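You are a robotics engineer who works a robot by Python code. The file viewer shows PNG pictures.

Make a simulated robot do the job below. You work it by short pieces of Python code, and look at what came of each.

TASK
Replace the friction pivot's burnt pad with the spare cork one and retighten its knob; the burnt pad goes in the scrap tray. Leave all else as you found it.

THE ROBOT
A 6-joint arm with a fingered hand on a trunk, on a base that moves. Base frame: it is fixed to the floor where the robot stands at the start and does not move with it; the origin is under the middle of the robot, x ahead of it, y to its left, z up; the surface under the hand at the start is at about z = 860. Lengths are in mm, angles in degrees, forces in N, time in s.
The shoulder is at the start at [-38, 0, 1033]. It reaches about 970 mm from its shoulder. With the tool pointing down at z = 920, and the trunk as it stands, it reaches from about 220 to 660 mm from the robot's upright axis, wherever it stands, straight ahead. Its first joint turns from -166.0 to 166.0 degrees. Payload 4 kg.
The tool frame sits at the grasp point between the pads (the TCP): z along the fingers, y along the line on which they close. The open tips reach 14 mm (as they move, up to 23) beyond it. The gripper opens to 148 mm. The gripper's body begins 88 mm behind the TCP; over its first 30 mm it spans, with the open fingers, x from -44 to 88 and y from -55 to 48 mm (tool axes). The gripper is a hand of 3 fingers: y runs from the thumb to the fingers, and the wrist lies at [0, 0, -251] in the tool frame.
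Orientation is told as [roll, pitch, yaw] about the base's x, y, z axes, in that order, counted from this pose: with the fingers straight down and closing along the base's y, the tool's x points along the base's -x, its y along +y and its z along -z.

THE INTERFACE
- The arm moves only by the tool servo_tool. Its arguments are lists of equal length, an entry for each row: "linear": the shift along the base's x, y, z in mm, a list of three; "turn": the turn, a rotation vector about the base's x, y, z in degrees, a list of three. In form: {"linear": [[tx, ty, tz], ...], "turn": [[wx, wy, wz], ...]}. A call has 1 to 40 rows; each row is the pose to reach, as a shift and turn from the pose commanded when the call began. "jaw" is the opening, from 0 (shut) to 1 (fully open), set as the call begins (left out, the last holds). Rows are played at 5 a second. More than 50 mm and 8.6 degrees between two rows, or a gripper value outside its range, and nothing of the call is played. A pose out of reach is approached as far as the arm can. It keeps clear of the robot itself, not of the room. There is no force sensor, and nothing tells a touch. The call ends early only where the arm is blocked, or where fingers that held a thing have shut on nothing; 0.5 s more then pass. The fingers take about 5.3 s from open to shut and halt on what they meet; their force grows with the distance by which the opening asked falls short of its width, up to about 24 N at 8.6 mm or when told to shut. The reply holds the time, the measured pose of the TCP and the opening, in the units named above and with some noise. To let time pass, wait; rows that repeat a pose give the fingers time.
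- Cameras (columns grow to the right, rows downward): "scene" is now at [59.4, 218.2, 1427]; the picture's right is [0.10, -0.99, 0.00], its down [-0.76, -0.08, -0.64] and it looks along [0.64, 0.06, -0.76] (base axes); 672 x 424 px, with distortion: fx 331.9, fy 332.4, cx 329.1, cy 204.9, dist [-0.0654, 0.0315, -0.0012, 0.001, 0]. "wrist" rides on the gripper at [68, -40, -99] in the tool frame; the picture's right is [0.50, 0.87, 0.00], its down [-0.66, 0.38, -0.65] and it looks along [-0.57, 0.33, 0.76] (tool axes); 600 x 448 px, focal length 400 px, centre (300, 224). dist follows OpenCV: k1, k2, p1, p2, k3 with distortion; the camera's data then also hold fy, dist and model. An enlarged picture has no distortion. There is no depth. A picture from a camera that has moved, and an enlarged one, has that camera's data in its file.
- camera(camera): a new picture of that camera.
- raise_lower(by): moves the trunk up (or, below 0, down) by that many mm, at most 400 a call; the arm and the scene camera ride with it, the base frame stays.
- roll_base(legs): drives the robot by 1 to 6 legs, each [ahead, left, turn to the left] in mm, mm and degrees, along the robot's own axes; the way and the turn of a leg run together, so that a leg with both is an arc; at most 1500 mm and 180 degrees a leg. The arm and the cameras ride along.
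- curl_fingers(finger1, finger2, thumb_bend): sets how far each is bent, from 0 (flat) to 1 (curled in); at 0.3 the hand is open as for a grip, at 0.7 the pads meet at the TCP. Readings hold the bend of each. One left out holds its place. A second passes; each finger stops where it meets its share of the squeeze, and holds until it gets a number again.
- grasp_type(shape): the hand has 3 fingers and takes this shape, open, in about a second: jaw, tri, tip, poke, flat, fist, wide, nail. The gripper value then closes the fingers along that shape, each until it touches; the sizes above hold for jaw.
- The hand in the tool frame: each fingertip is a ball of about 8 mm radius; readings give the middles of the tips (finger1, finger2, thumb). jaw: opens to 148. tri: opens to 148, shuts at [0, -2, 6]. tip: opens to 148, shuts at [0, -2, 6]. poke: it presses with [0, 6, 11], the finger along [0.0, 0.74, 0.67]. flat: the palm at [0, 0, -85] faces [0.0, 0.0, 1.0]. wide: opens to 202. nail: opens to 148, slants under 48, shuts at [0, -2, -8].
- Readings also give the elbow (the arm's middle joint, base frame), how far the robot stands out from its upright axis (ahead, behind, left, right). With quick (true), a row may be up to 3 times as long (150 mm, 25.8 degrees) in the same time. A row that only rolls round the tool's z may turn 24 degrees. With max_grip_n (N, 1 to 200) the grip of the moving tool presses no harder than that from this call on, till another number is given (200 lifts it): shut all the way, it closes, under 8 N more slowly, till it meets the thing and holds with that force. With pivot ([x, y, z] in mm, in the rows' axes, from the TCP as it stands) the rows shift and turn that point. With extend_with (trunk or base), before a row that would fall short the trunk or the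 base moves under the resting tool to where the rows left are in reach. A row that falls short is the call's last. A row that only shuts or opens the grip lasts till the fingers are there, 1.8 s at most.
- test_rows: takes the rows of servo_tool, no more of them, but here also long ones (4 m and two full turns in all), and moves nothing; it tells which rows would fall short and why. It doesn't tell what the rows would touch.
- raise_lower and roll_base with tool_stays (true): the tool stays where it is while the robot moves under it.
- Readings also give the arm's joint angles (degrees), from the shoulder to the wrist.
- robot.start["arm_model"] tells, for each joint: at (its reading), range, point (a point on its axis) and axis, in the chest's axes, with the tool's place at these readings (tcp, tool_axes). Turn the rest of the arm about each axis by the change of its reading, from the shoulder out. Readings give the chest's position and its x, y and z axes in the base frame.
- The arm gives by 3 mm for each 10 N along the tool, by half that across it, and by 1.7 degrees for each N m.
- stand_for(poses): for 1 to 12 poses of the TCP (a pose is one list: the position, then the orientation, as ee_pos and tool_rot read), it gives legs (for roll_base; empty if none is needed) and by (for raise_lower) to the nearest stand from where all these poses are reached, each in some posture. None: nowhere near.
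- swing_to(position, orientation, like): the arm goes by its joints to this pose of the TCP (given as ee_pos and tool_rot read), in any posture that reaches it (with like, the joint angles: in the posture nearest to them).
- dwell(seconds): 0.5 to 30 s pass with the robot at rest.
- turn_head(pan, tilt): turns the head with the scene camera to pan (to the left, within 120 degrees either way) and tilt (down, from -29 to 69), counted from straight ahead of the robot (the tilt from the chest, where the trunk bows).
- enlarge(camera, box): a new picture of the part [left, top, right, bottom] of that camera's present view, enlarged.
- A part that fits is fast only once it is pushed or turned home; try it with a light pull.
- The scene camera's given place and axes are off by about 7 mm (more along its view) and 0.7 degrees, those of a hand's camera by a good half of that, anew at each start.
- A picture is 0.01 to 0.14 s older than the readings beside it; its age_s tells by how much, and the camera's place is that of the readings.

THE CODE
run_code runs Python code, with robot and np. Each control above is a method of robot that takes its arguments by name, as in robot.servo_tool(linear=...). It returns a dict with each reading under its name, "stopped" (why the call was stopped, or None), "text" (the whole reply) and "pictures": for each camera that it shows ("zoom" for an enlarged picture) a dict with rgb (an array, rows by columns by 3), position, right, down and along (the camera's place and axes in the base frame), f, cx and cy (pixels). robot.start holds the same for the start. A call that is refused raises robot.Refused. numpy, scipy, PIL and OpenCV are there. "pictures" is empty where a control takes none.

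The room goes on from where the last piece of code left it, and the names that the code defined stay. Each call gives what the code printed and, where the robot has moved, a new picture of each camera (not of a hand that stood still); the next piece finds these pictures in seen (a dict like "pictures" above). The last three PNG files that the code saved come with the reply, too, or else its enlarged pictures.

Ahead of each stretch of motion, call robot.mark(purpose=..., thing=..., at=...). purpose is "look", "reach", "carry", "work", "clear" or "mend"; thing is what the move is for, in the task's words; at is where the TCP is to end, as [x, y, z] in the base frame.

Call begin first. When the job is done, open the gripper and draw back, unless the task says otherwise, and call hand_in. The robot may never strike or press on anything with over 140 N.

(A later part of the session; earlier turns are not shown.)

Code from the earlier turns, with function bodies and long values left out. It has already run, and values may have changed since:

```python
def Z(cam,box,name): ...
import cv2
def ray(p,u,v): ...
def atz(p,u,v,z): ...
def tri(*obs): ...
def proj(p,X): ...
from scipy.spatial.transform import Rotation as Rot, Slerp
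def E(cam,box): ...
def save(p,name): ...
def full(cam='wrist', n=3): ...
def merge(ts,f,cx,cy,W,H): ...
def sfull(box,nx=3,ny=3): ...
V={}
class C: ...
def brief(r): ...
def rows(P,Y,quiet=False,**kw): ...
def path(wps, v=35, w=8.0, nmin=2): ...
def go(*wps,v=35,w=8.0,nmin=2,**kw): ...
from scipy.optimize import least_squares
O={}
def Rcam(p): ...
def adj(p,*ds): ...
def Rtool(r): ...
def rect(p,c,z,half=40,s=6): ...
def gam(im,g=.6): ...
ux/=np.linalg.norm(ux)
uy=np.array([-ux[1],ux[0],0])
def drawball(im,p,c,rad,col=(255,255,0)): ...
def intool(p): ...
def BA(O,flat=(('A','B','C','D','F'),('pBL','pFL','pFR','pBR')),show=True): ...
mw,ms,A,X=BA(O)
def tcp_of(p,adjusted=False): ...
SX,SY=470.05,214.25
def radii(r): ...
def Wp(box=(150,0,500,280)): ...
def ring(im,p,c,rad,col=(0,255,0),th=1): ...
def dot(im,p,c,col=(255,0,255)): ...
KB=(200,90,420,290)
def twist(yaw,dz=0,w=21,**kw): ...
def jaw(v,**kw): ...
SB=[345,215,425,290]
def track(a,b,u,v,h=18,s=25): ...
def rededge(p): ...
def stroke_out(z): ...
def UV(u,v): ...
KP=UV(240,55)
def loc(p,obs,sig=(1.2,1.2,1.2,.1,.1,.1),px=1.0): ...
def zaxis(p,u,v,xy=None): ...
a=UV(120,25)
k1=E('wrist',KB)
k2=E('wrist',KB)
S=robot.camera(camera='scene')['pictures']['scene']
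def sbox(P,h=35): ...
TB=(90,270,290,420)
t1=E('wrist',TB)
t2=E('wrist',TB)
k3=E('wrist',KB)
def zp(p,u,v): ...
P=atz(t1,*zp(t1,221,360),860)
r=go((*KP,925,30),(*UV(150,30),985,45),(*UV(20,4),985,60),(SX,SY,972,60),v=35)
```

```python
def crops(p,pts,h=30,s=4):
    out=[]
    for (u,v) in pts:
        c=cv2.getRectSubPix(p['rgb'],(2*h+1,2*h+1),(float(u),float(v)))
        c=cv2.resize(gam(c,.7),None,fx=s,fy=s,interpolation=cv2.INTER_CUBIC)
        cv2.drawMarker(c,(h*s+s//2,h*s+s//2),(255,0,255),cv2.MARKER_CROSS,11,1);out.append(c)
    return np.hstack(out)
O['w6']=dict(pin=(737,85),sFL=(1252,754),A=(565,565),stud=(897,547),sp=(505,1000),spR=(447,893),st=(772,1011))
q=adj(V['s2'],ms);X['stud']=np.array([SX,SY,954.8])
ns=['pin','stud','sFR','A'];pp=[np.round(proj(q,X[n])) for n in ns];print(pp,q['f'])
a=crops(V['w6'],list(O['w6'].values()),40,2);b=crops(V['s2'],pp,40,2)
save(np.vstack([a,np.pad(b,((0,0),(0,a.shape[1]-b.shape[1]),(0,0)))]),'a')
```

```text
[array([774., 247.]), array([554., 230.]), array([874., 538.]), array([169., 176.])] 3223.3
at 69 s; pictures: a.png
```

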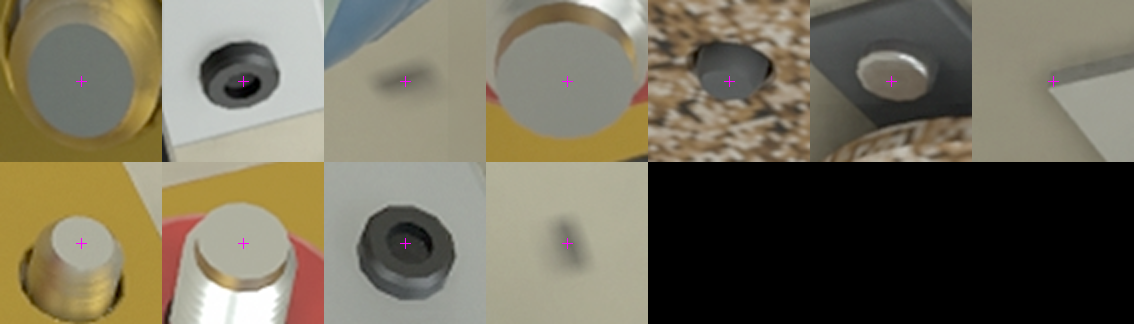

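```python
O['w6']=dict(pin=(736.5,84.5),sFL=(1250.5,754),A=(565,564),stud=(896.5,547),sp=(505,1001),spR=(449.5,890))
O['s2']=dict(pin=(774.5,245.5),stud=(554.5,229),sFR=(876,535.5),A=(170,176))
mw,ms,A,X=BA(O)
print(tcp_of(A['w6'],True),C.p)
q=A['w6']
print('spring hole/top/belly',np.linalg.norm(atz(q,854,485,940.3)-atz(q,941,485,940.3)),np.linalg.norm(atz(q,778,440,932.5)-atz(q,1017,440,932.5)),'stud top d',np.linalg.norm(atz(q,862,547,X['stud'][2])-atz(q,931,547,X['stud'][2])),'pin hole',np.linalg.norm(atz(q,698,68,924.4)-atz(q,786,68,924.4)))
print('block',tri((A['s1'],585,517),(A['s0'],572,477),(A['w0'],604,73)),tri((A['w6'],1108,605),(A['s1'],660,499)))
```

```text
rms 0.4540027765666009 max 1.5859226118226388
mw [-1.39, 0.31, 0.32, -0.11, 0.23, 0.13] [0.41, 1.21, 1.41, 0.11, 0.14, 0.14]
ms [2.7, 4.14, -6.35, 0.76, -0.44, -0.1]
{'A': [541.1, 286.2, 860.0], 'B': [484.0, 411.0, 860.1], 'C': [649.4, 342.0, 860.0], 'D': [666.1, 104.6, 860.0], 'F': [458.6, 1.5, 860.0], 'pBL': [483.8, 249.6, 924.8], 'pBR': [514.8, 171.7, 924.9], 'pFL': [436.0, 230.7, 924.8], 'pFR': [467.0, 152.7, 924.6], 'pin': [487.1, 171.4, 931.4], 'sFL': [388.2, 330.8, 872.8], 'sFR': [462.4, 143.8, 873.0], 'sheet': [469.7, 435.7, 1124.6], 'sp': [577.3, 418.8, 879.9], 'spL': [565.8, 449.8, 865.1], 'spR': [589.4, 388.2, 866.2], 'st': [509.2, 451.7, 860.6], 'stud': [469.9, 214.4, 956.0]}
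(array([468.6, 213. , 971.6]), [-0.17, 0.01, 60.06]) [470.1 214.2 972. ]
spring hole/top/belly 10.972043194834907 31.062398507910135 stud top d 7.967748244762901 pin hole 9.84319741913783
block (array([424.7, 268.4, 935.3]), [0.8, 1.5, 1.6]) (array([438.6, 244.4, 928.5]), [0.2, 0.2])
at 69 s; pictures: none, as the robot has not moved
```

```python
SX,SY=470.0,214.3
robot.mark(purpose='reach',thing="red spring under the knob",at=[SX,SY,940.5])
r=go((SX+.8,SY+.9,940.5,60),v=10,jaw=0.29)
p0=Wp((150,0,450,280));print(tcp_of(p0,True))
r=jaw(0,max_grip_n=12);print(radii(r))
Sref=Wp((150,0,450,280))
save(np.hstack([gam(p0['rgb'],.8),gam(Sref['rgb'],.8)]),'a')
```

```text
t 70.4 pos [470.6, 213.4, 940.5] rot [-0.1, -0.1, 60.1] w 44.0 tips [[26.3, 15.5, 6.8], [-24.8, 15.5, 5.7], [-0.1, -29.7, 6.1]] j [-23.2, 8.5, 0.0, 110.0, -5.3, 51.7, -123.8] stop None
(array([470.5, 213.8, 941.9]), [-0.11, -0.08, 60.1])
t 71.9 pos [470.8, 213.5, 940.2] rot [-0.1, -0.2, 60.1] w 27.5 tips [[19.3, 12.7, 3.6], [-17.2, 9.9, 5.1], [0.2, -18.0, 5.7]] j [-23.2, 8.5, 0.0, 110.1, -5.3, 51.6, -123.8] stop None
[23.1, 19.8, 18.0]
at 72 s; pictures: scene, wrist, a.png
```

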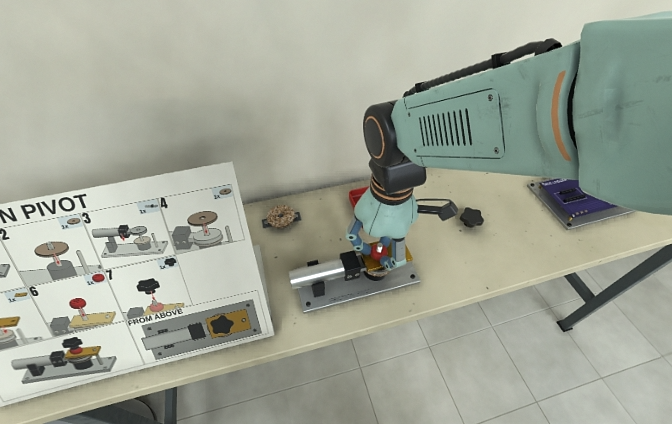

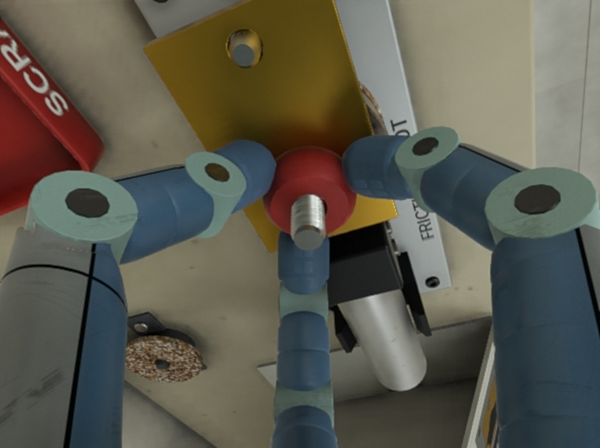

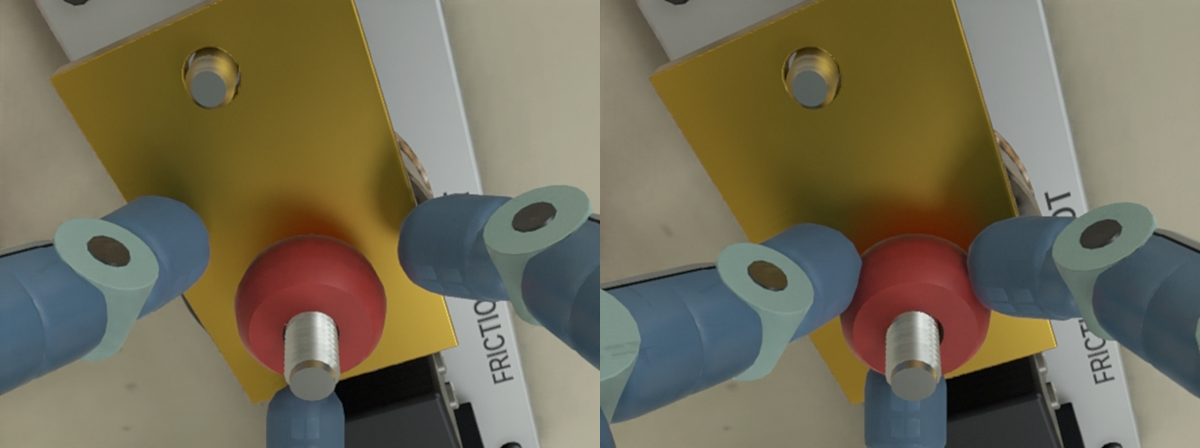

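```python
SP=UV(235,-45)
robot.mark(purpose='carry',thing="red spring under the knob",at=[*SP,876])
r=go((*C.p[:2],980,60),v=9)
Sup=Wp((150,0,450,280));print(radii(r))
ok=20<r['gripper_width']<34
if ok:
    r=go((*UV(120,-25),982,25),(*SP,920,-8),(*SP,890,-10),v=35,quiet=True)
    r=go((*SP,875.5,-10),v=6)
    p=Wp((150,0,450,280));print(tcp_of(p,True),radii(r))
    save(np.hstack([gam(Sup['rgb'],.8),gam(p['rgb'],.8)]),'a');save(E('scene',sbox([*SP,875],25)),'b')
```

```text
t 73.4 pos [469.3, 213.7, 979.2] rot [-0.1, -0.1, 60.1] w 27.8 tips [[19.3, 10.8, 4.4], [-15.1, 10.3, 5.3], [0.2, -18.0, 5.7]] j [-23.6, 5.4, 0.0, 107.2, -5.0, 57.6, -124.0] stop None
[22.1, 18.3, 18.0]
t 77.2 pos [514.8, -22.8, 874.7] rot [0.0, 0.3, -9.8] w 28.1 tips [[19.3, 10.8, 4.4], [-16.1, 9.0, 4.8], [0.2, -18.0, 5.7]] j [9.5, 16.2, 0.0, 109.8, 2.7, 43.7, -91.4] stop None
(array([514.9, -20.8, 875. ]), [0.04, 0.3, -9.86]) [22.1, 18.4, 18.0]
at 77 s; pictures: scene, wrist, a.png, b.png
```

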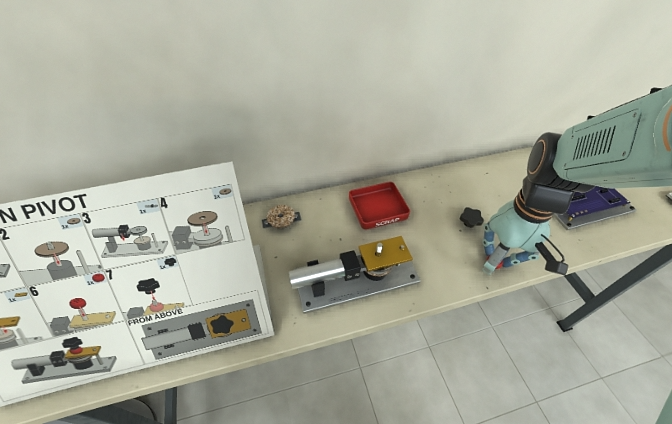

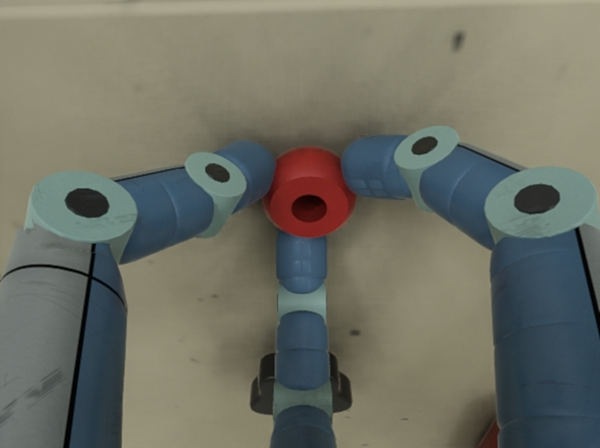

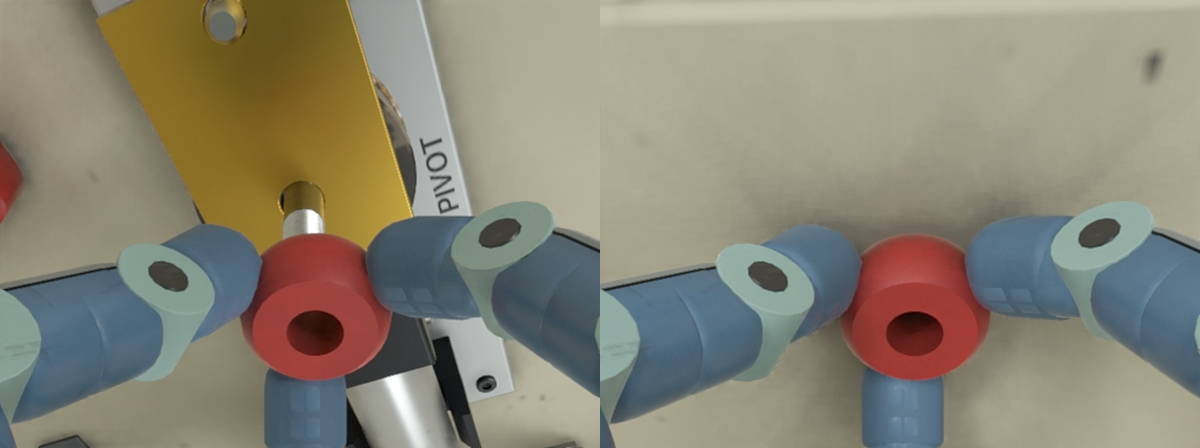

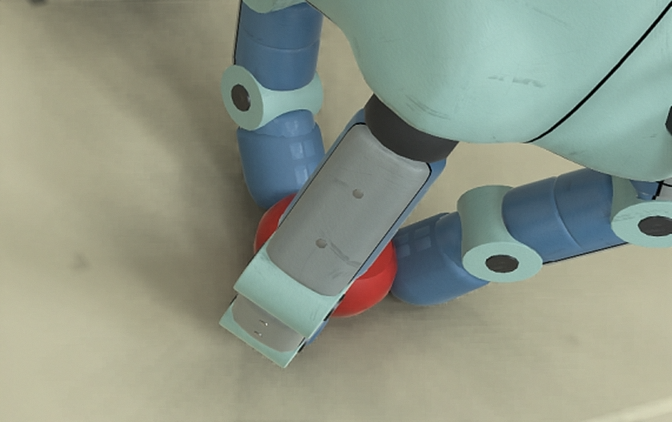

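```python
V['s3']=sfull([335,225,425,295],2,2)
Spark0=p
robot.mark(purpose='clear',thing="red spring under the knob",at=[*SP,915])
r=jaw(0.33,quiet=True)
Spark=Wp((150,0,450,280))
PY=-68.3
G=UV(18,19.5)
robot.mark(purpose='reach',thing="pressure plate",at=[*G,933.7])
r=go((*SP,915,-10),(*UV(150,-15),985,-40),(*UV(40,19.5),985,-66),(*G,955,PY),v=35,jaw=0.72)
V['w7']=full('wrist',3);V['w7']['r']=r
save(gam(V['w7']['rgb'][0:900,200:1400],.8),'a');save(V['s3']['rgb'][120:640,200:1000],'b')
```

```text
t 81.3 pos [495.3, 204.5, 953.6] rot [-0.1, 0.2, -68.3] w 104.7 tips [[52.8, 31.4, 6.2], [-53.2, 30.1, 5.2], [0.2, -60.9, 6.5]] j [-20.8, 10.2, 0.0, 104.8, -4.4, 55.2, 1.4] stop None
at 81 s; pictures: scene, wrist, a.png, b.png
```

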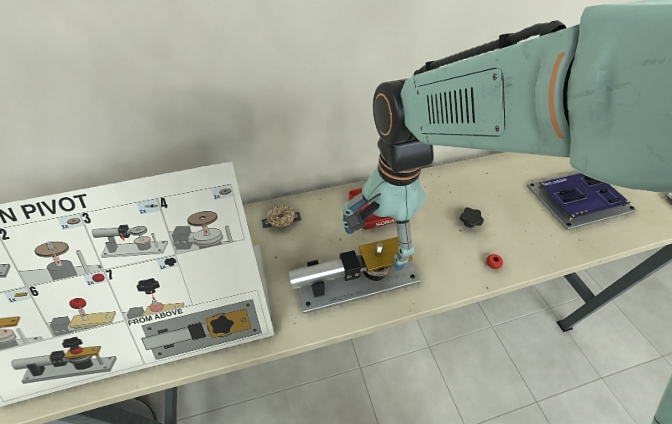

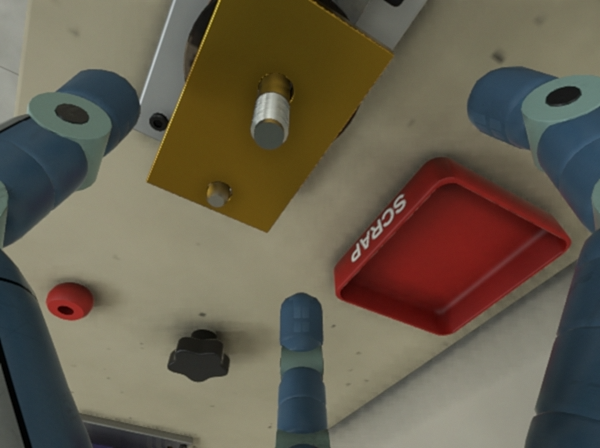

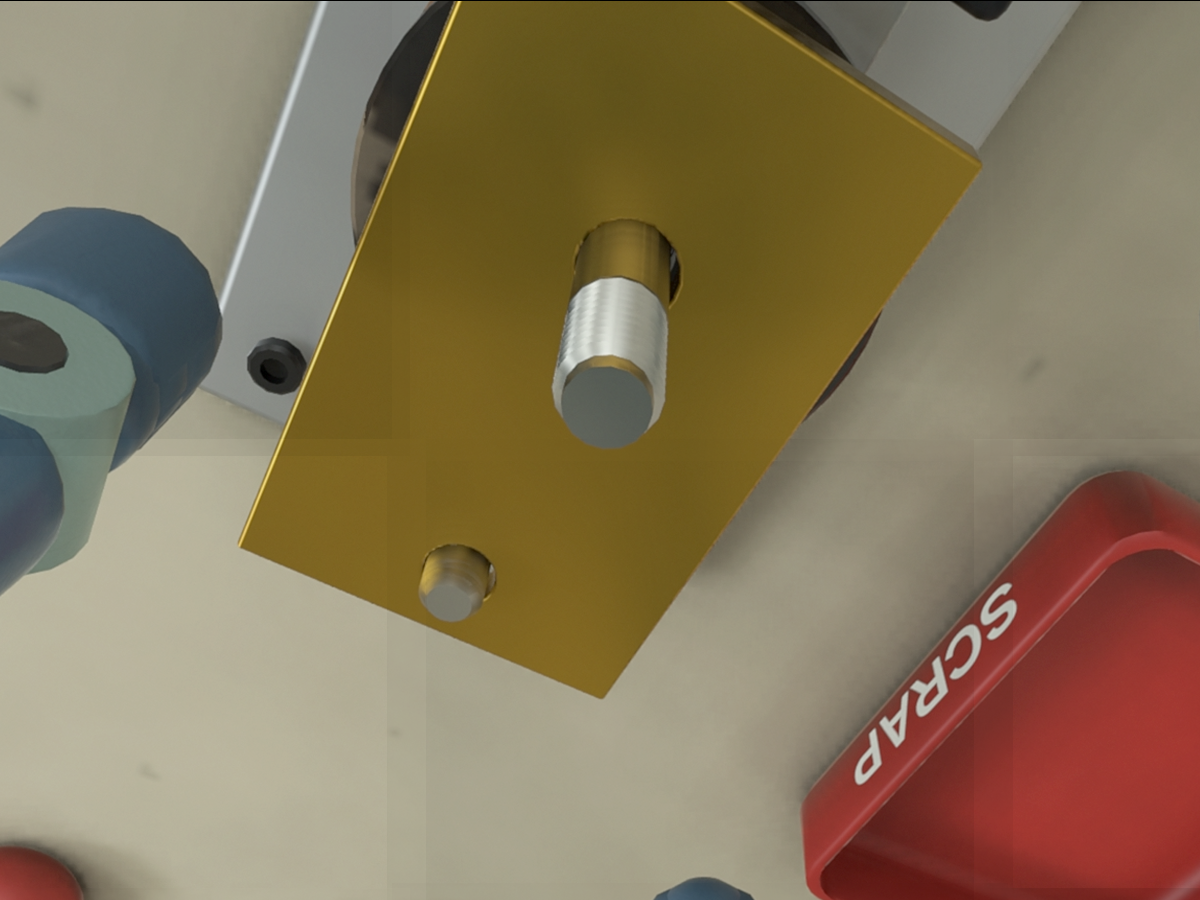

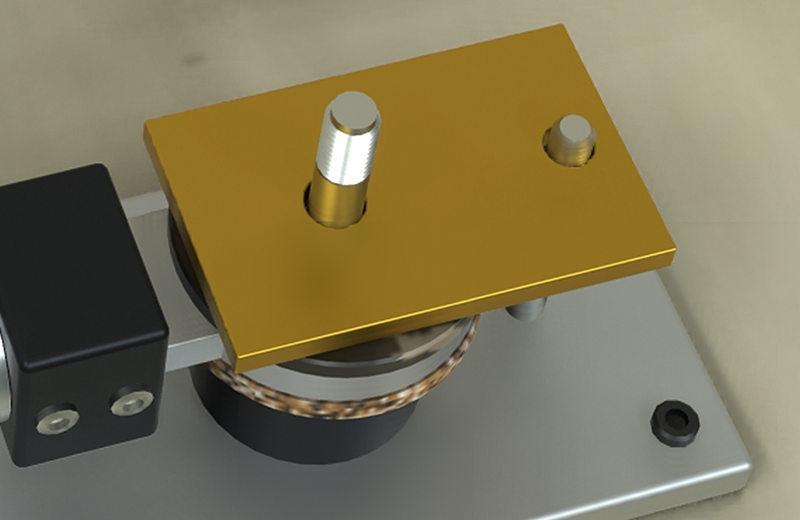

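```python
O['w7']=dict(stud=(807,407),pin=(651,602),sFR=(474,370),A=(1497,171),qBL=(1181,164),qFR=(439,546),qBR=(803,699))
O['s3']=dict(stud=(554.5,229),pin=(774.5,247),sFR=(876,537),qBL=(344,241),qFL=(437,477),qFR=(876,369),qBR=(763,143))
save(crops(V['w7'],list(O['w7'].values())[:4],50,2),'a')
mw,ms,A,X=BA(O,flat=(('A','B','C','D','F'),('pBL','pFL','pFR','pBR','qBL','qFR','qBR')))
print(tcp_of(A['w7'],True),C.p)
zt=X['qBL'][2];q=A['s3']
c=atz(q,437,477,zt);print(c,zaxis(q,435,493,c[:2]));c=atz(q,876,369,zt);print(c,zaxis(q,871,385,c[:2]))
def toUV(P): d=np.array(P)[:2]-[SX,SY];return np.array([d@ux[:2],d@uy[:2]])
for n in('qBL','qFR','qBR','pin','stud'): print(n,toUV(X[n]))
print('stud hole',np.linalg.norm(atz(A['w7'],773,262,zt)-atz(A['w7'],882,276,zt)))
```

```text
rms 0.4659043284373497 max 1.7973394201624728
mw [-1.26, 0.27, 1.09, -0.09, 0.17, 0.13] [0.35, 1.17, 1.37, 0.1, 0.12, 0.13]
ms [2.73, 4.31, -4.88, 0.76, -0.44, -0.11]
{'A': [540.9, 286.2, 860.4], 'B': [483.9, 410.7, 860.4], 'C': [648.8, 341.8, 860.4], 'D': [665.4, 105.1, 860.4], 'F': [458.4, 2.4, 860.4], 'pBL': [483.7, 249.7, 925.1], 'pBR': [514.5, 172.1, 925.2], 'pFL': [436.0, 230.9, 925.1], 'pFR': [466.9, 153.1, 924.9], 'pin': [486.9, 171.7, 931.6], 'qBL': [484.1, 250.0, 925.1], 'qBR': [515.1, 171.8, 925.1], 'qFR': [466.8, 153.1, 925.2], 'sFL': [388.4, 330.7, 872.9], 'sFR': [462.3, 144.0, 873.2], 'sheet': [469.8, 435.6, 1124.0], 'sp': [576.9, 418.5, 880.1], 'spL': [565.5, 449.4, 865.4], 'spR': [589.0, 387.9, 866.5], 'st': [509.1, 451.2, 860.9], 'stud': [469.7, 214.6, 956.0]}
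(array([496.2, 205.2, 952.6]), [-0.11, 0.17, -68.35]) [494.8 204.8 955. ]
[436.3 231.3 925.1] [436.3 231.2 919.5]
[466.8 153.2 925.1] [466.7 153.1 919.7]
qBL [-27.9  26.3]
qFR [ 55.7 -25.6]
qBR [56.2 26.2]
pin [45.8  0. ]
stud [-0.3 -0.2]
stud hole 11.715342593913187
at 81 s; pictures: a.png
```

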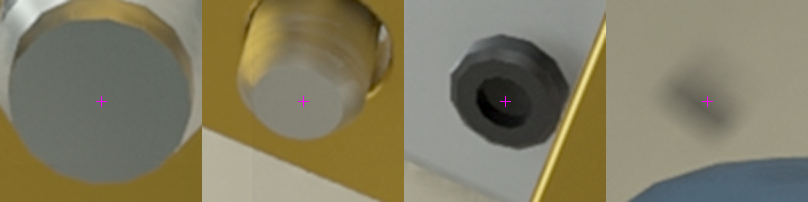

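```python
SX,SY=469.8,214.5
G=UV(18,20)
r=go((*(G-[.5,.2]),933.2,PY),v=8)
def wloc(names,ref,refobs,p=None,h=5.0,s=8,show=False):
    # locate the wrist camera by matching level patches of fixed features against a reference view
    p=full('wrist',3) if p is None else p
    q=adj(p,mw);obs={}
    for n in names:
        c=atz(ref,*refobs[n],X[n][2])
        a=cv2.cvtColor(rect(ref,c,c[2],h,s),cv2.COLOR_RGB2GRAY);b=cv2.cvtColor(rect(q,c,c[2],h+5,s),cv2.COLOR_RGB2GRAY)
        m=cv2.matchTemplate(b,a,cv2.TM_CCOEFF_NORMED);j,i=np.unravel_index(m.argmax(),m.shape)
        d=np.array([-(j-5*s)/s,-(i-5*s)/s,0])
        print(n,round(float(m.max()),2),d[:2],end='; ')
        if m.max()>.6: obs[n]=proj(q,c+d)
    q=loc(q,obs);print('TCP',tcp_of(q,True),'cmd',C.p,C.yaw)
    return q
q=wloc(['stud','pin','sFR'],A['w7'],O['w7'])
im=gam(q['rgb'],.8).copy()
for n in('stud','pin','sFR','qBL','qFR','qBR'): dot(im,q,X[n])
save(cv2.resize(im[0:1000,100:1700],None,fx=.6,fy=.6,interpolation=cv2.INTER_AREA),'a')
```

```text
t 82.4 pos [493.7, 205.3, 931.3] rot [-0.1, 0.2, -68.3] w 104.7 tips [[52.8, 31.4, 6.2], [-53.2, 30.1, 5.2], [0.2, -60.9, 6.5]] j [-20.8, 11.5, 0.0, 106.6, -4.5, 52.1, 1.7] stop None
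stud 0.96 [-1.5  0.2]; pin 0.86 [-1.8  0.5]; sFR 0.94 [-1.5  0.1]; loc shift [ 1.1 -0.   0.7] [-0.03, 0.08, 0.03] res [-0.2, -0.3, -0.2, 0.8, 0.7, -0.4]
TCP (array([493.8, 206.5, 933.9]), [-0.13, 0.29, -68.31]) cmd [494.5 205.  933.2] -68.3
at 82 s; pictures: scene, wrist, a.png
```

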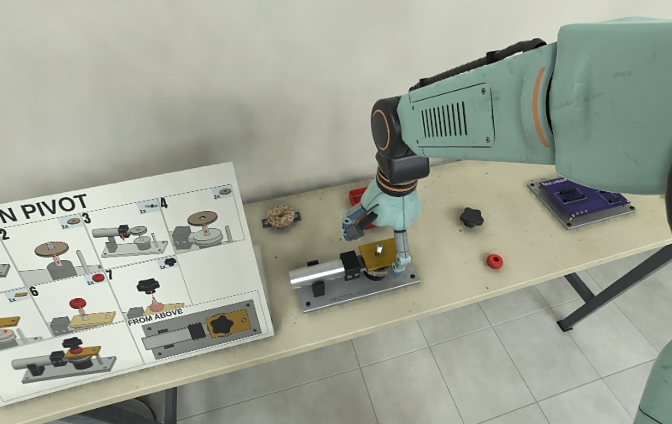

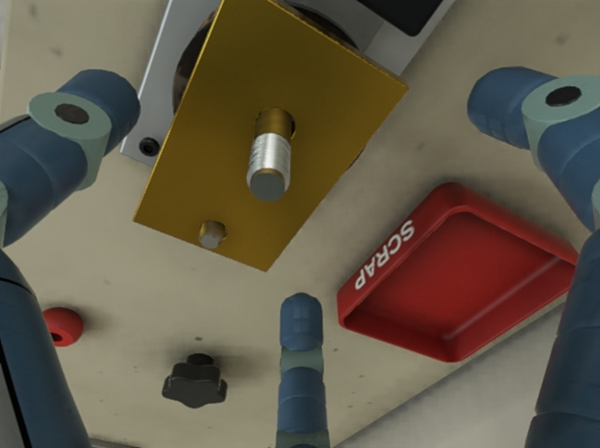

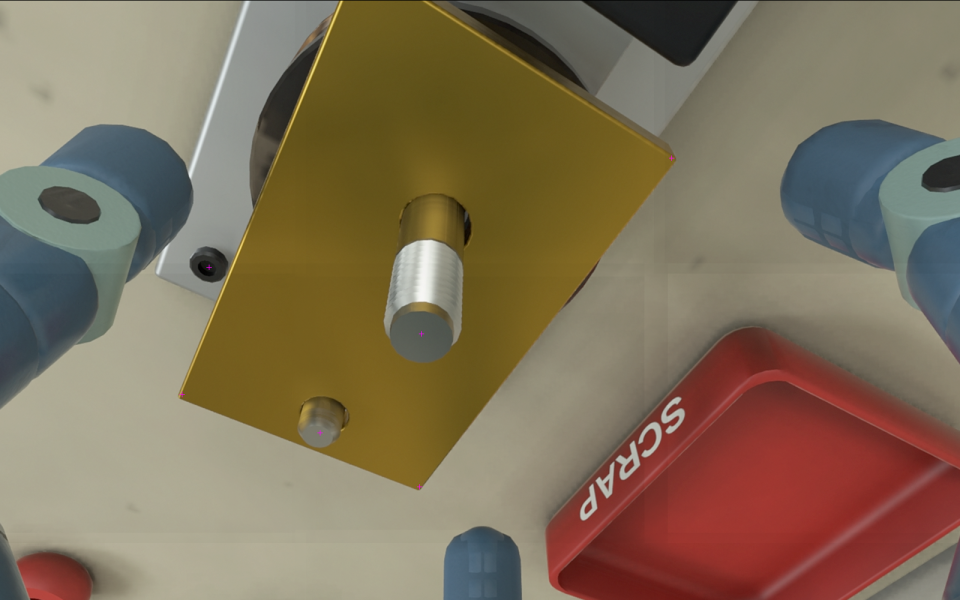

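```python
r=robot.curl_fingers(finger1=0.63,finger2=0.63,thumb_bend=0.52);brief(r);print(r['bend'],radii(r))
P1=full('wrist',3)
save(cv2.resize(gam(P1['rgb'],.8)[0:1000,100:1700],None,fx=.6,fy=.6,interpolation=cv2.INTER_AREA),'a');save(E('scene',SB),'b')
```

```text
t 83.7 pos [488.4, 202.6, 932.0] rot [-0.2, 0.1, -68.3] w 57.7 tips [[33.4, 19.0, 7.0], [-32.1, 18.8, 7.6], [0.1, -45.9, 7.0]] j [-20.9, 11.3, 0.0, 107.1, -4.7, 52.0, 1.9] stop None
[0.53, 0.54, 0.51] [38.4, 37.2, 45.9]
at 84 s; pictures: scene, wrist, a.png, b.png
```

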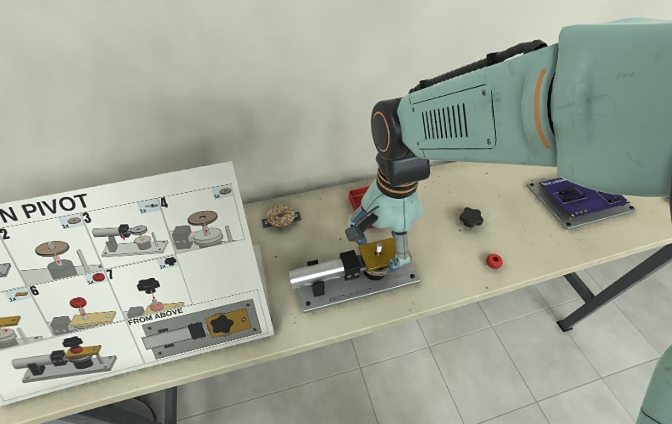

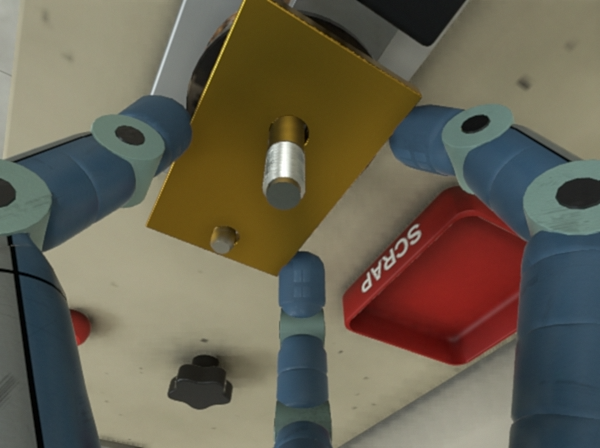

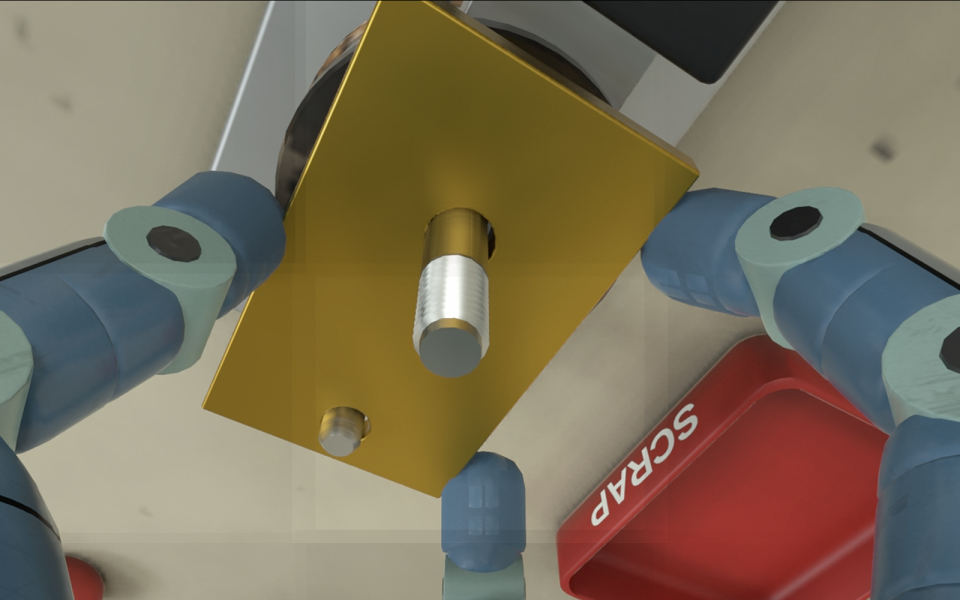

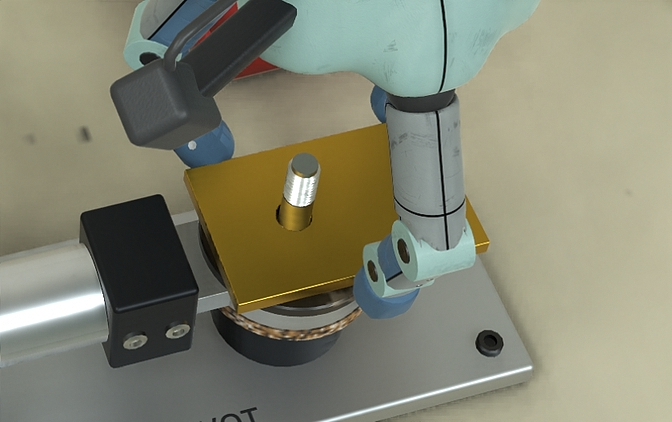

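```python
q=wloc(['stud','pin','A'],A['w7'],O['w7'],p=P1)
t=tcp_of(q,True)[0];print(toUV(t),toUV(C.p))
robot.mark(purpose='carry',thing="pressure plate",at=[*UV(18,14.3),975])
r=go((*(C.p[:2]-5.6*uy[:2]),933.2,PY));print(r['bend'],radii(r))
q=wloc(['stud','pin','A'],A['w7'],O['w7']);print(toUV(tcp_of(q,True)[0]),toUV(C.p))
P2=q
save(cv2.resize(gam(q['rgb'],.8)[0:1000,100:1700],None,fx=.6,fy=.6,interpolation=cv2.INTER_AREA),'a')
```

```text
stud 0.96 [-0.1 -1.1]; pin 0.83 [-0.4 -0.6]; A 0.84 [ 0.1 -0.6]; loc shift [ 0.2  1.3 -0.1] [-0.09, -0.14, -0.11] res [0.9, -0.9, -0.7, 1.5, -0.7, -0.3]
TCP (array([490.2, 204.4, 932.6]), [-0.39, 0.05, -68.28]) cmd [494.5 205.  933.2] -68.3
[17.  15.3] [18.  19.5]
t 84.4 pos [488.4, 201.0, 931.9] rot [0.1, 0.2, -68.3] w 54.6 tips [[28.4, 20.6, 7.6], [-28.2, 18.8, 7.5], [0.3, -43.8, 7.4]] j [-20.7, 10.7, 0.0, 108.0, -4.7, 51.5, 1.7] stop None
[0.55, 0.56, 0.52] [35.1, 33.9, 43.8]
stud 0.95 [0.1 0. ]; pin 0.85 [0. 0.]; A 0.83 [0.  0.2]; loc shift [ 0.1 -0.1 -0.3] [-0.04, -0.03, -0.0] res [0.1, -0.3, -0.1, 0.3, -0.1, 0.1]
TCP (array([489.1, 202.6, 932.5]), [-0.06, 0.16, -68.28]) cmd [489.3 202.9 933.2] -68.3
[18.2 13.6] [18.  13.9]
at 84 s; pictures: scene, wrist, a.png
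```

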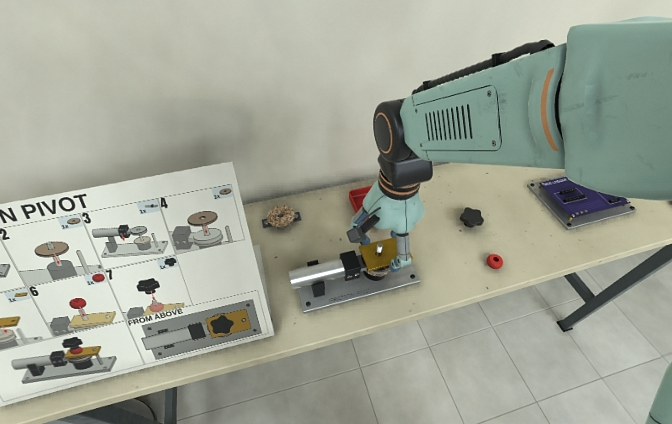

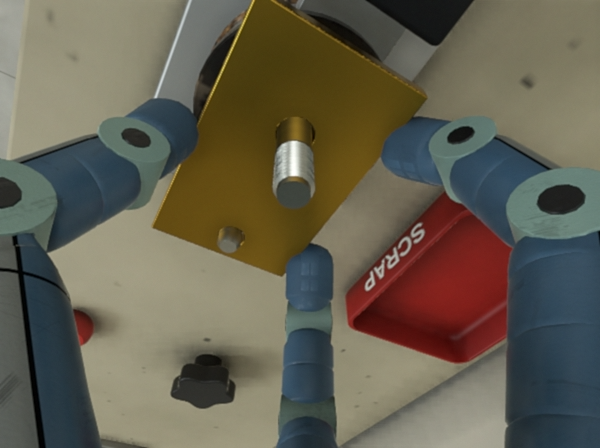

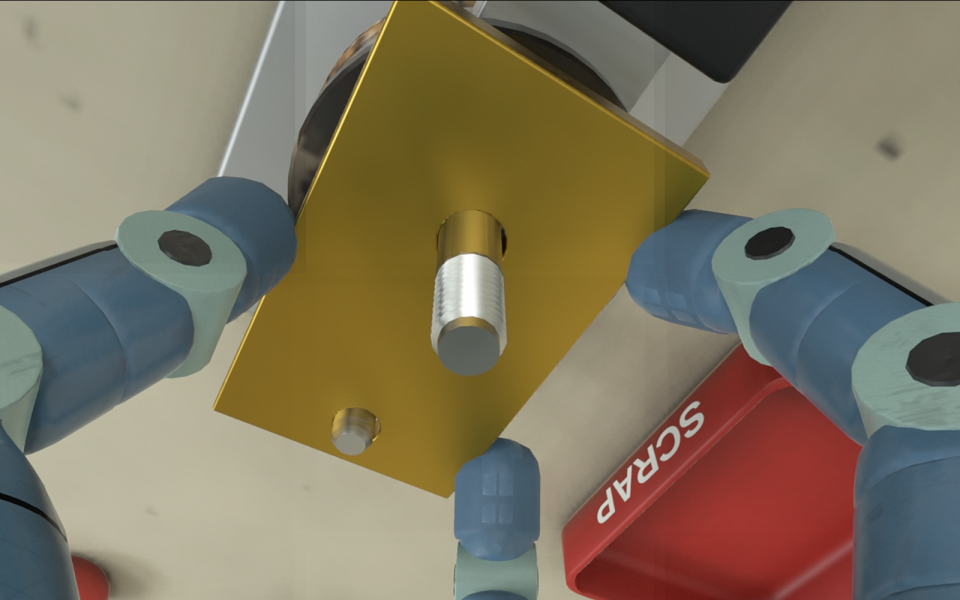

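```python
r=go((*C.p[:2],982,PY),v=7);print(r['bend'],radii(r))
P3=adj(full('wrist',3),mw)
save(cv2.resize(gam(P3['rgb'],.8)[0:1000,100:1700],None,fx=.6,fy=.6,interpolation=cv2.INTER_AREA),'a');save(E('scene',[345,200,425,285]),'b')
```

```text
t 86.3 pos [488.8, 201.8, 981.5] rot [0.2, 0.2, -68.3] w 47.7 tips [[29.6, 15.1, 6.4], [-27.3, 14.1, 6.4], [0.1, -40.2, 5.9]] j [-21.1, 7.1, 0.0, 104.1, -4.4, 58.8, 1.5] stop None
[0.56, 0.58, 0.52] [33.2, 30.7, 40.2]
at 86 s; pictures: scene, wrist, a.png, b.png
```

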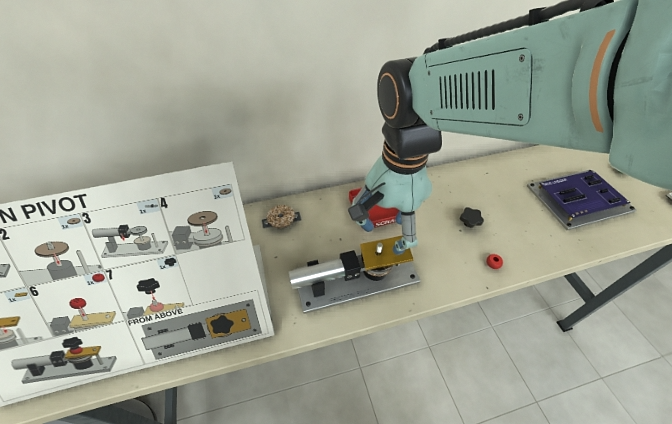

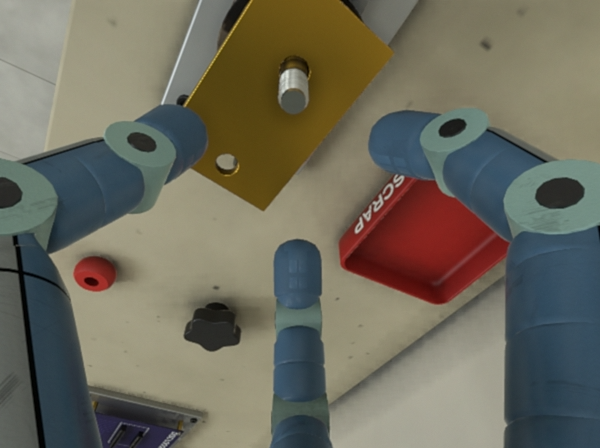

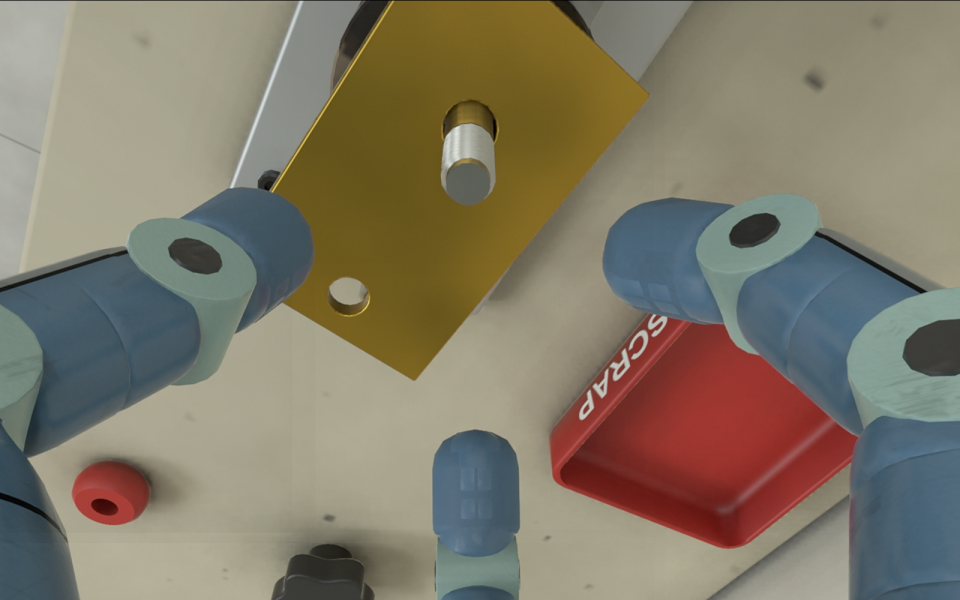

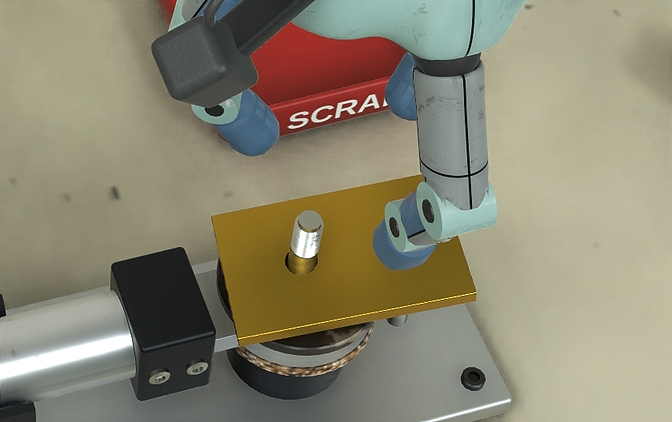

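```python
sp_=E('scene',[345,200,425,285])
qs=loc(adj(sp_,ms),dict(stud=(310,221),sFR=(473,376),A=(115,193)))
save(crops(P3,[(880,305),(1457,132),(1183,158),(792,633),(682,495),(883,208)],50,2),'a')
qw=loc(P3,dict(stud=(880,305),A=(1457,132)))
PM=dict(BL=(-28,26,0),BR=(56,26,0),FL=(-28,-26,0),FR=(56,-26,0),H=(0,0,0),h=(46,0,0))
RU=np.stack([ux,uy,[0,0,1]],1)
def platefit(obs,x0):
    def res(x):
        R=RU@Rot.from_euler('xyz',x[3:],degrees=True).as_matrix()
        return np.concatenate([proj(p,x[:3]+R@np.array(PM[n],float))-np.array(uv) for p,o in obs for n,uv in o.items()])
    s=least_squares(res,np.r_[x0,0,0,0]);print('plate',toUV(s.x),s.x,'res',s.fun);return s.x
pf=platefit([(qw,dict(BL=(1183,158),BR=(792,633),h=(682,495))),(qs,dict(BL=(212,215),FL=(238,338),FR=(476,293)))],[SX,SY,930])
save(E('scene',[362,235,412,275]),'b')
```

```text
loc shift [0.  0.1 0.4] [-0.01, -0.0, 0.01] res [-0.1, -0.6, 0.2, 0.5, -0.1, 0.1]
loc shift [0.2 0.3 0.3] [-0.06, 0.01, 0.07] res [-0.1, -0.3, 0.3, 0.6]
plate [-0.3  0.1] [469.8 214.8 930.5  -1.1  -9.6  -8.7] res [ 0.4  0.6  0.6  0.2 -0.7 -1.  -0.7  1.  -0.2  0.2  1.5 -1.1]
at 86 s; pictures: a.png, b.png
```

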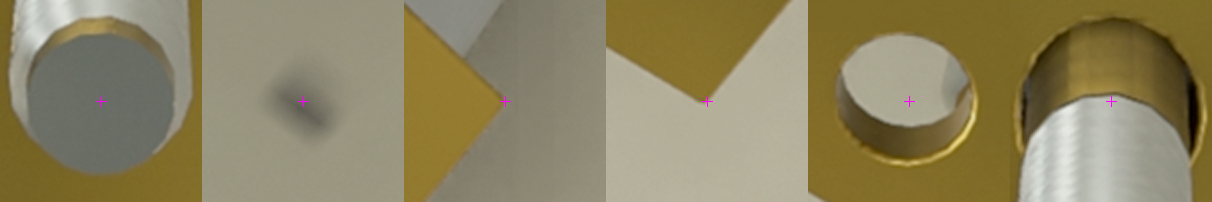

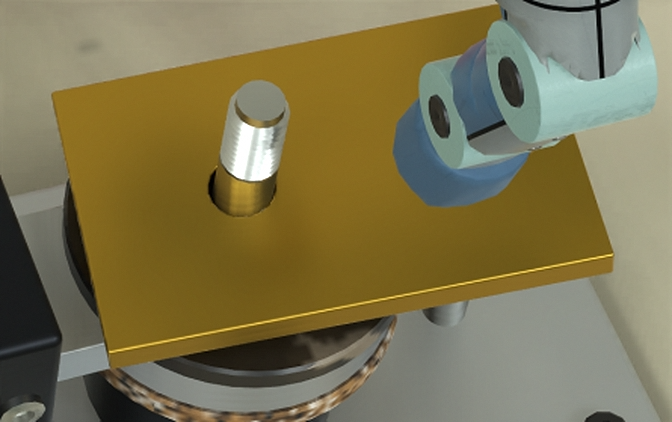

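```python
def pose_of(q):
    qq=intool(q);Rt=Rcam(q)@Rcam(qq).T;return q['position']-Rt@qq['position'],Rt
t,Rt=pose_of(qw);print(t)
zz=adj(E('scene',[355,208,420,262]),ms)
for k in('position','right','down','along'): zz[k]=qs[k]
im=zz['rgb'].copy();im2=qw['rgb'].copy()
for tp in C.last['fingertips']:
    drawball(im,zz,t+Rt@np.array(tp),8);drawball(im2,qw,t+Rt@np.array(tp),8)
save(im,'a')
im3=P2['rgb'].copy();t2,Rt2=pose_of(P2)
for tp in [[28.4, 20.6, 7.6], [-28.2, 18.8, 7.5], [0.3, -43.8, 7.4]]:
    drawball(im3,P2,t2+Rt2@np.array(tp),8);print(toUV(t2+Rt2@np.array(tp)),(t2+Rt2@np.array(tp))[2])
save(cv2.resize(np.vstack([im2[250:950,300:1500],im3[250:950,300:1500]]),None,fx=.7,fy=.7,interpolation=cv2.INTER_AREA),'b')
```

```text
[489.4 202.7 982.4]
[-10.2  34.1] 924.9456974468618
[46.4 32.4] 924.8844530475692
[ 17.9 -30.2] 925.1266361150429
at 86 s; pictures: a.png, b.png
```

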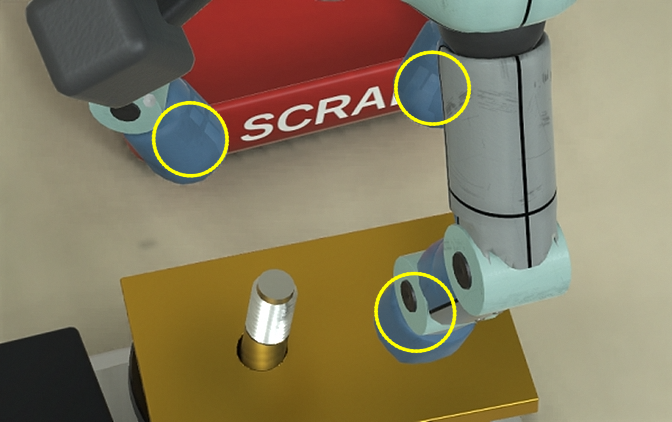

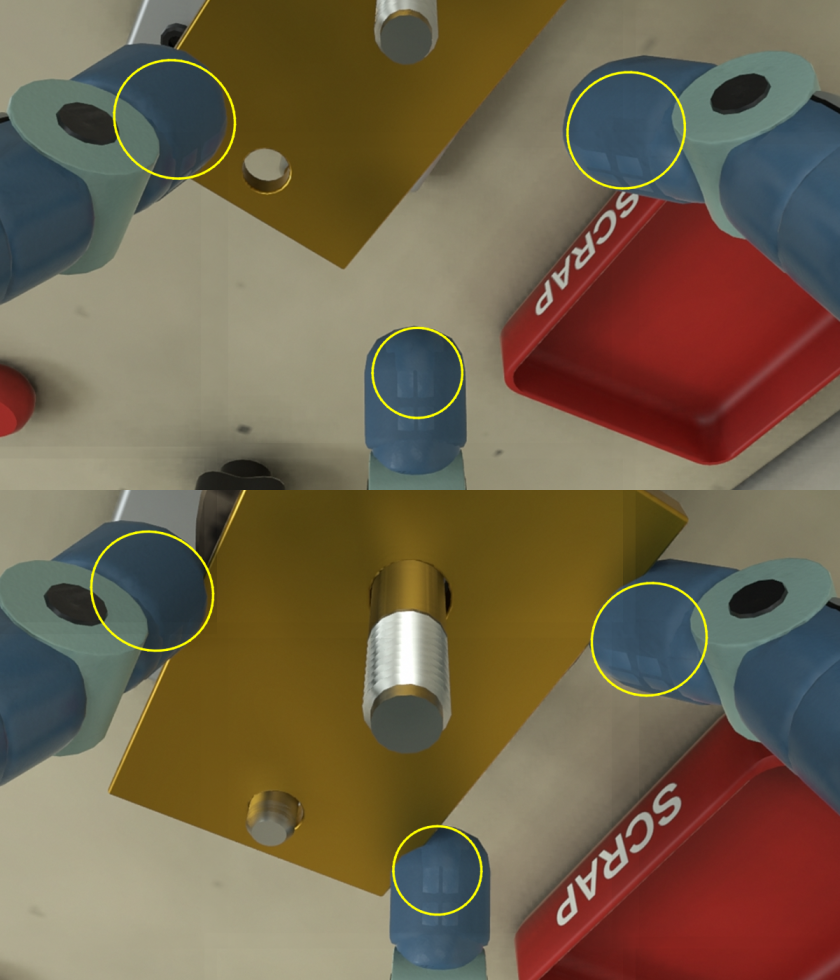

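```python
C.tilt=Rot.identity()
def rows6(P,Rs,quiet=False,**kw):
    # Rs: wanted orientations as Rotations (counted from fingers-down, yaw 0)
    cur=C.tilt*Rot.from_euler('z',C.yaw,degrees=True)
    r=robot.servo_tool(linear=(np.array(P)-C.p).tolist(),turn=[(R*cur.inv()).as_rotvec(degrees=True).tolist() for R in Rs],**kw)
    C.p=np.array(P[-1],float);y=Rs[-1].as_euler('xyz',degrees=True)[2];C.yaw+=(y-C.yaw+180)%360-180
    C.tilt=Rs[-1]*Rot.from_euler('z',-C.yaw,degrees=True);C.last=r
    if r['stopped']: print(r['text'])
    if not quiet: brief(r)
    return r
def Rz(y): return Rot.from_euler('z',y,degrees=True)
Rpl=RU@Rot.from_euler('xyz',pf[3:],degrees=True).as_matrix()
Rg=Rot.from_matrix(Rpl@RU.T)*Rz(PY)
Tg=pf[:3]+Rpl@np.array([19.5,12.8,4.0]);print(Tg,Rg.as_euler('xyz',degrees=True))
robot.mark(purpose='mend',thing="pressure plate",at=Tg.tolist())
sl=Slerp([0,1],Rot.concatenate([Rz(PY),Rg]))
pre=Tg+Rpl[:,2]*20
P=[C.p+(pre-C.p)*s for s in(.15,.4,.7,1)]+[Tg+Rpl[:,2]*h for h in(13,7,2.5,0)]
r=rows6(P,[sl(s) for s in(.15,.45,.8,1,1,1,1,1)],jaw=0.62,max_grip_n=200)
q=wloc(['stud','A'],A['w7'],O['w7'])
t,Rt=pose_of(q);print('tcp in plate',Rpl.T@(t-pf[:3]),Rpl.T@(np.array(r['ee_pos'])-pf[:3]))
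im=gam(q['rgb'],.8).copy()
for n in PM: dot(im,q,pf[:3]+Rpl@np.array(PM[n],float));print(n,proj(q,pf[:3]+Rpl@np.array(PM[n],float)))
save(cv2.resize(im[0:1000,100:1700],None,fx=.6,fy=.6,interpolation=cv2.INTER_AREA),'a')
save(crops(q,[proj(q,pf[:3]+Rpl@np.array(PM[n],float)) for n in('BL','BR','FR','FL')],30,3),'b')
```

```text
[486.6 199.6 937.4] [ -1.1  -9.6 -77. ]
t 88.2 pos [486.4, 198.9, 936.7] rot [-1.1, -9.5, -76.7] w 91.4 tips [[47.0, 26.7, 5.5], [-45.9, 27.6, 6.4], [-0.9, -53.8, 6.2]] j [-25.8, 12.0, 0.0, 106.2, -16.4, 56.6, 22.1] stop None
stud 0.85 [-2.   0.8]; A 0.57 [-3.  -1.1]; loc shift [ 1.5 -0.   0.9] [-0.02, 0.01, 0.0] res [0.1, 0.1]
TCP (array([486.2, 199.9, 938.4]), [-1.2, -9.5, -76.69]) cmd [486.6 199.6 937.4] -76.97368972021108
tcp in plate [19.3 12.5  5.1] [20.  12.5  3.2]
BL [1309.7  286.2]
BR [853.7 832.4]
FL [786.7 -53.1]
FR [454.1 679.3]
H [898.6 399.2]
h [699.6 707.9]
at 88 s; pictures: scene, wrist, a.png, b.png
```

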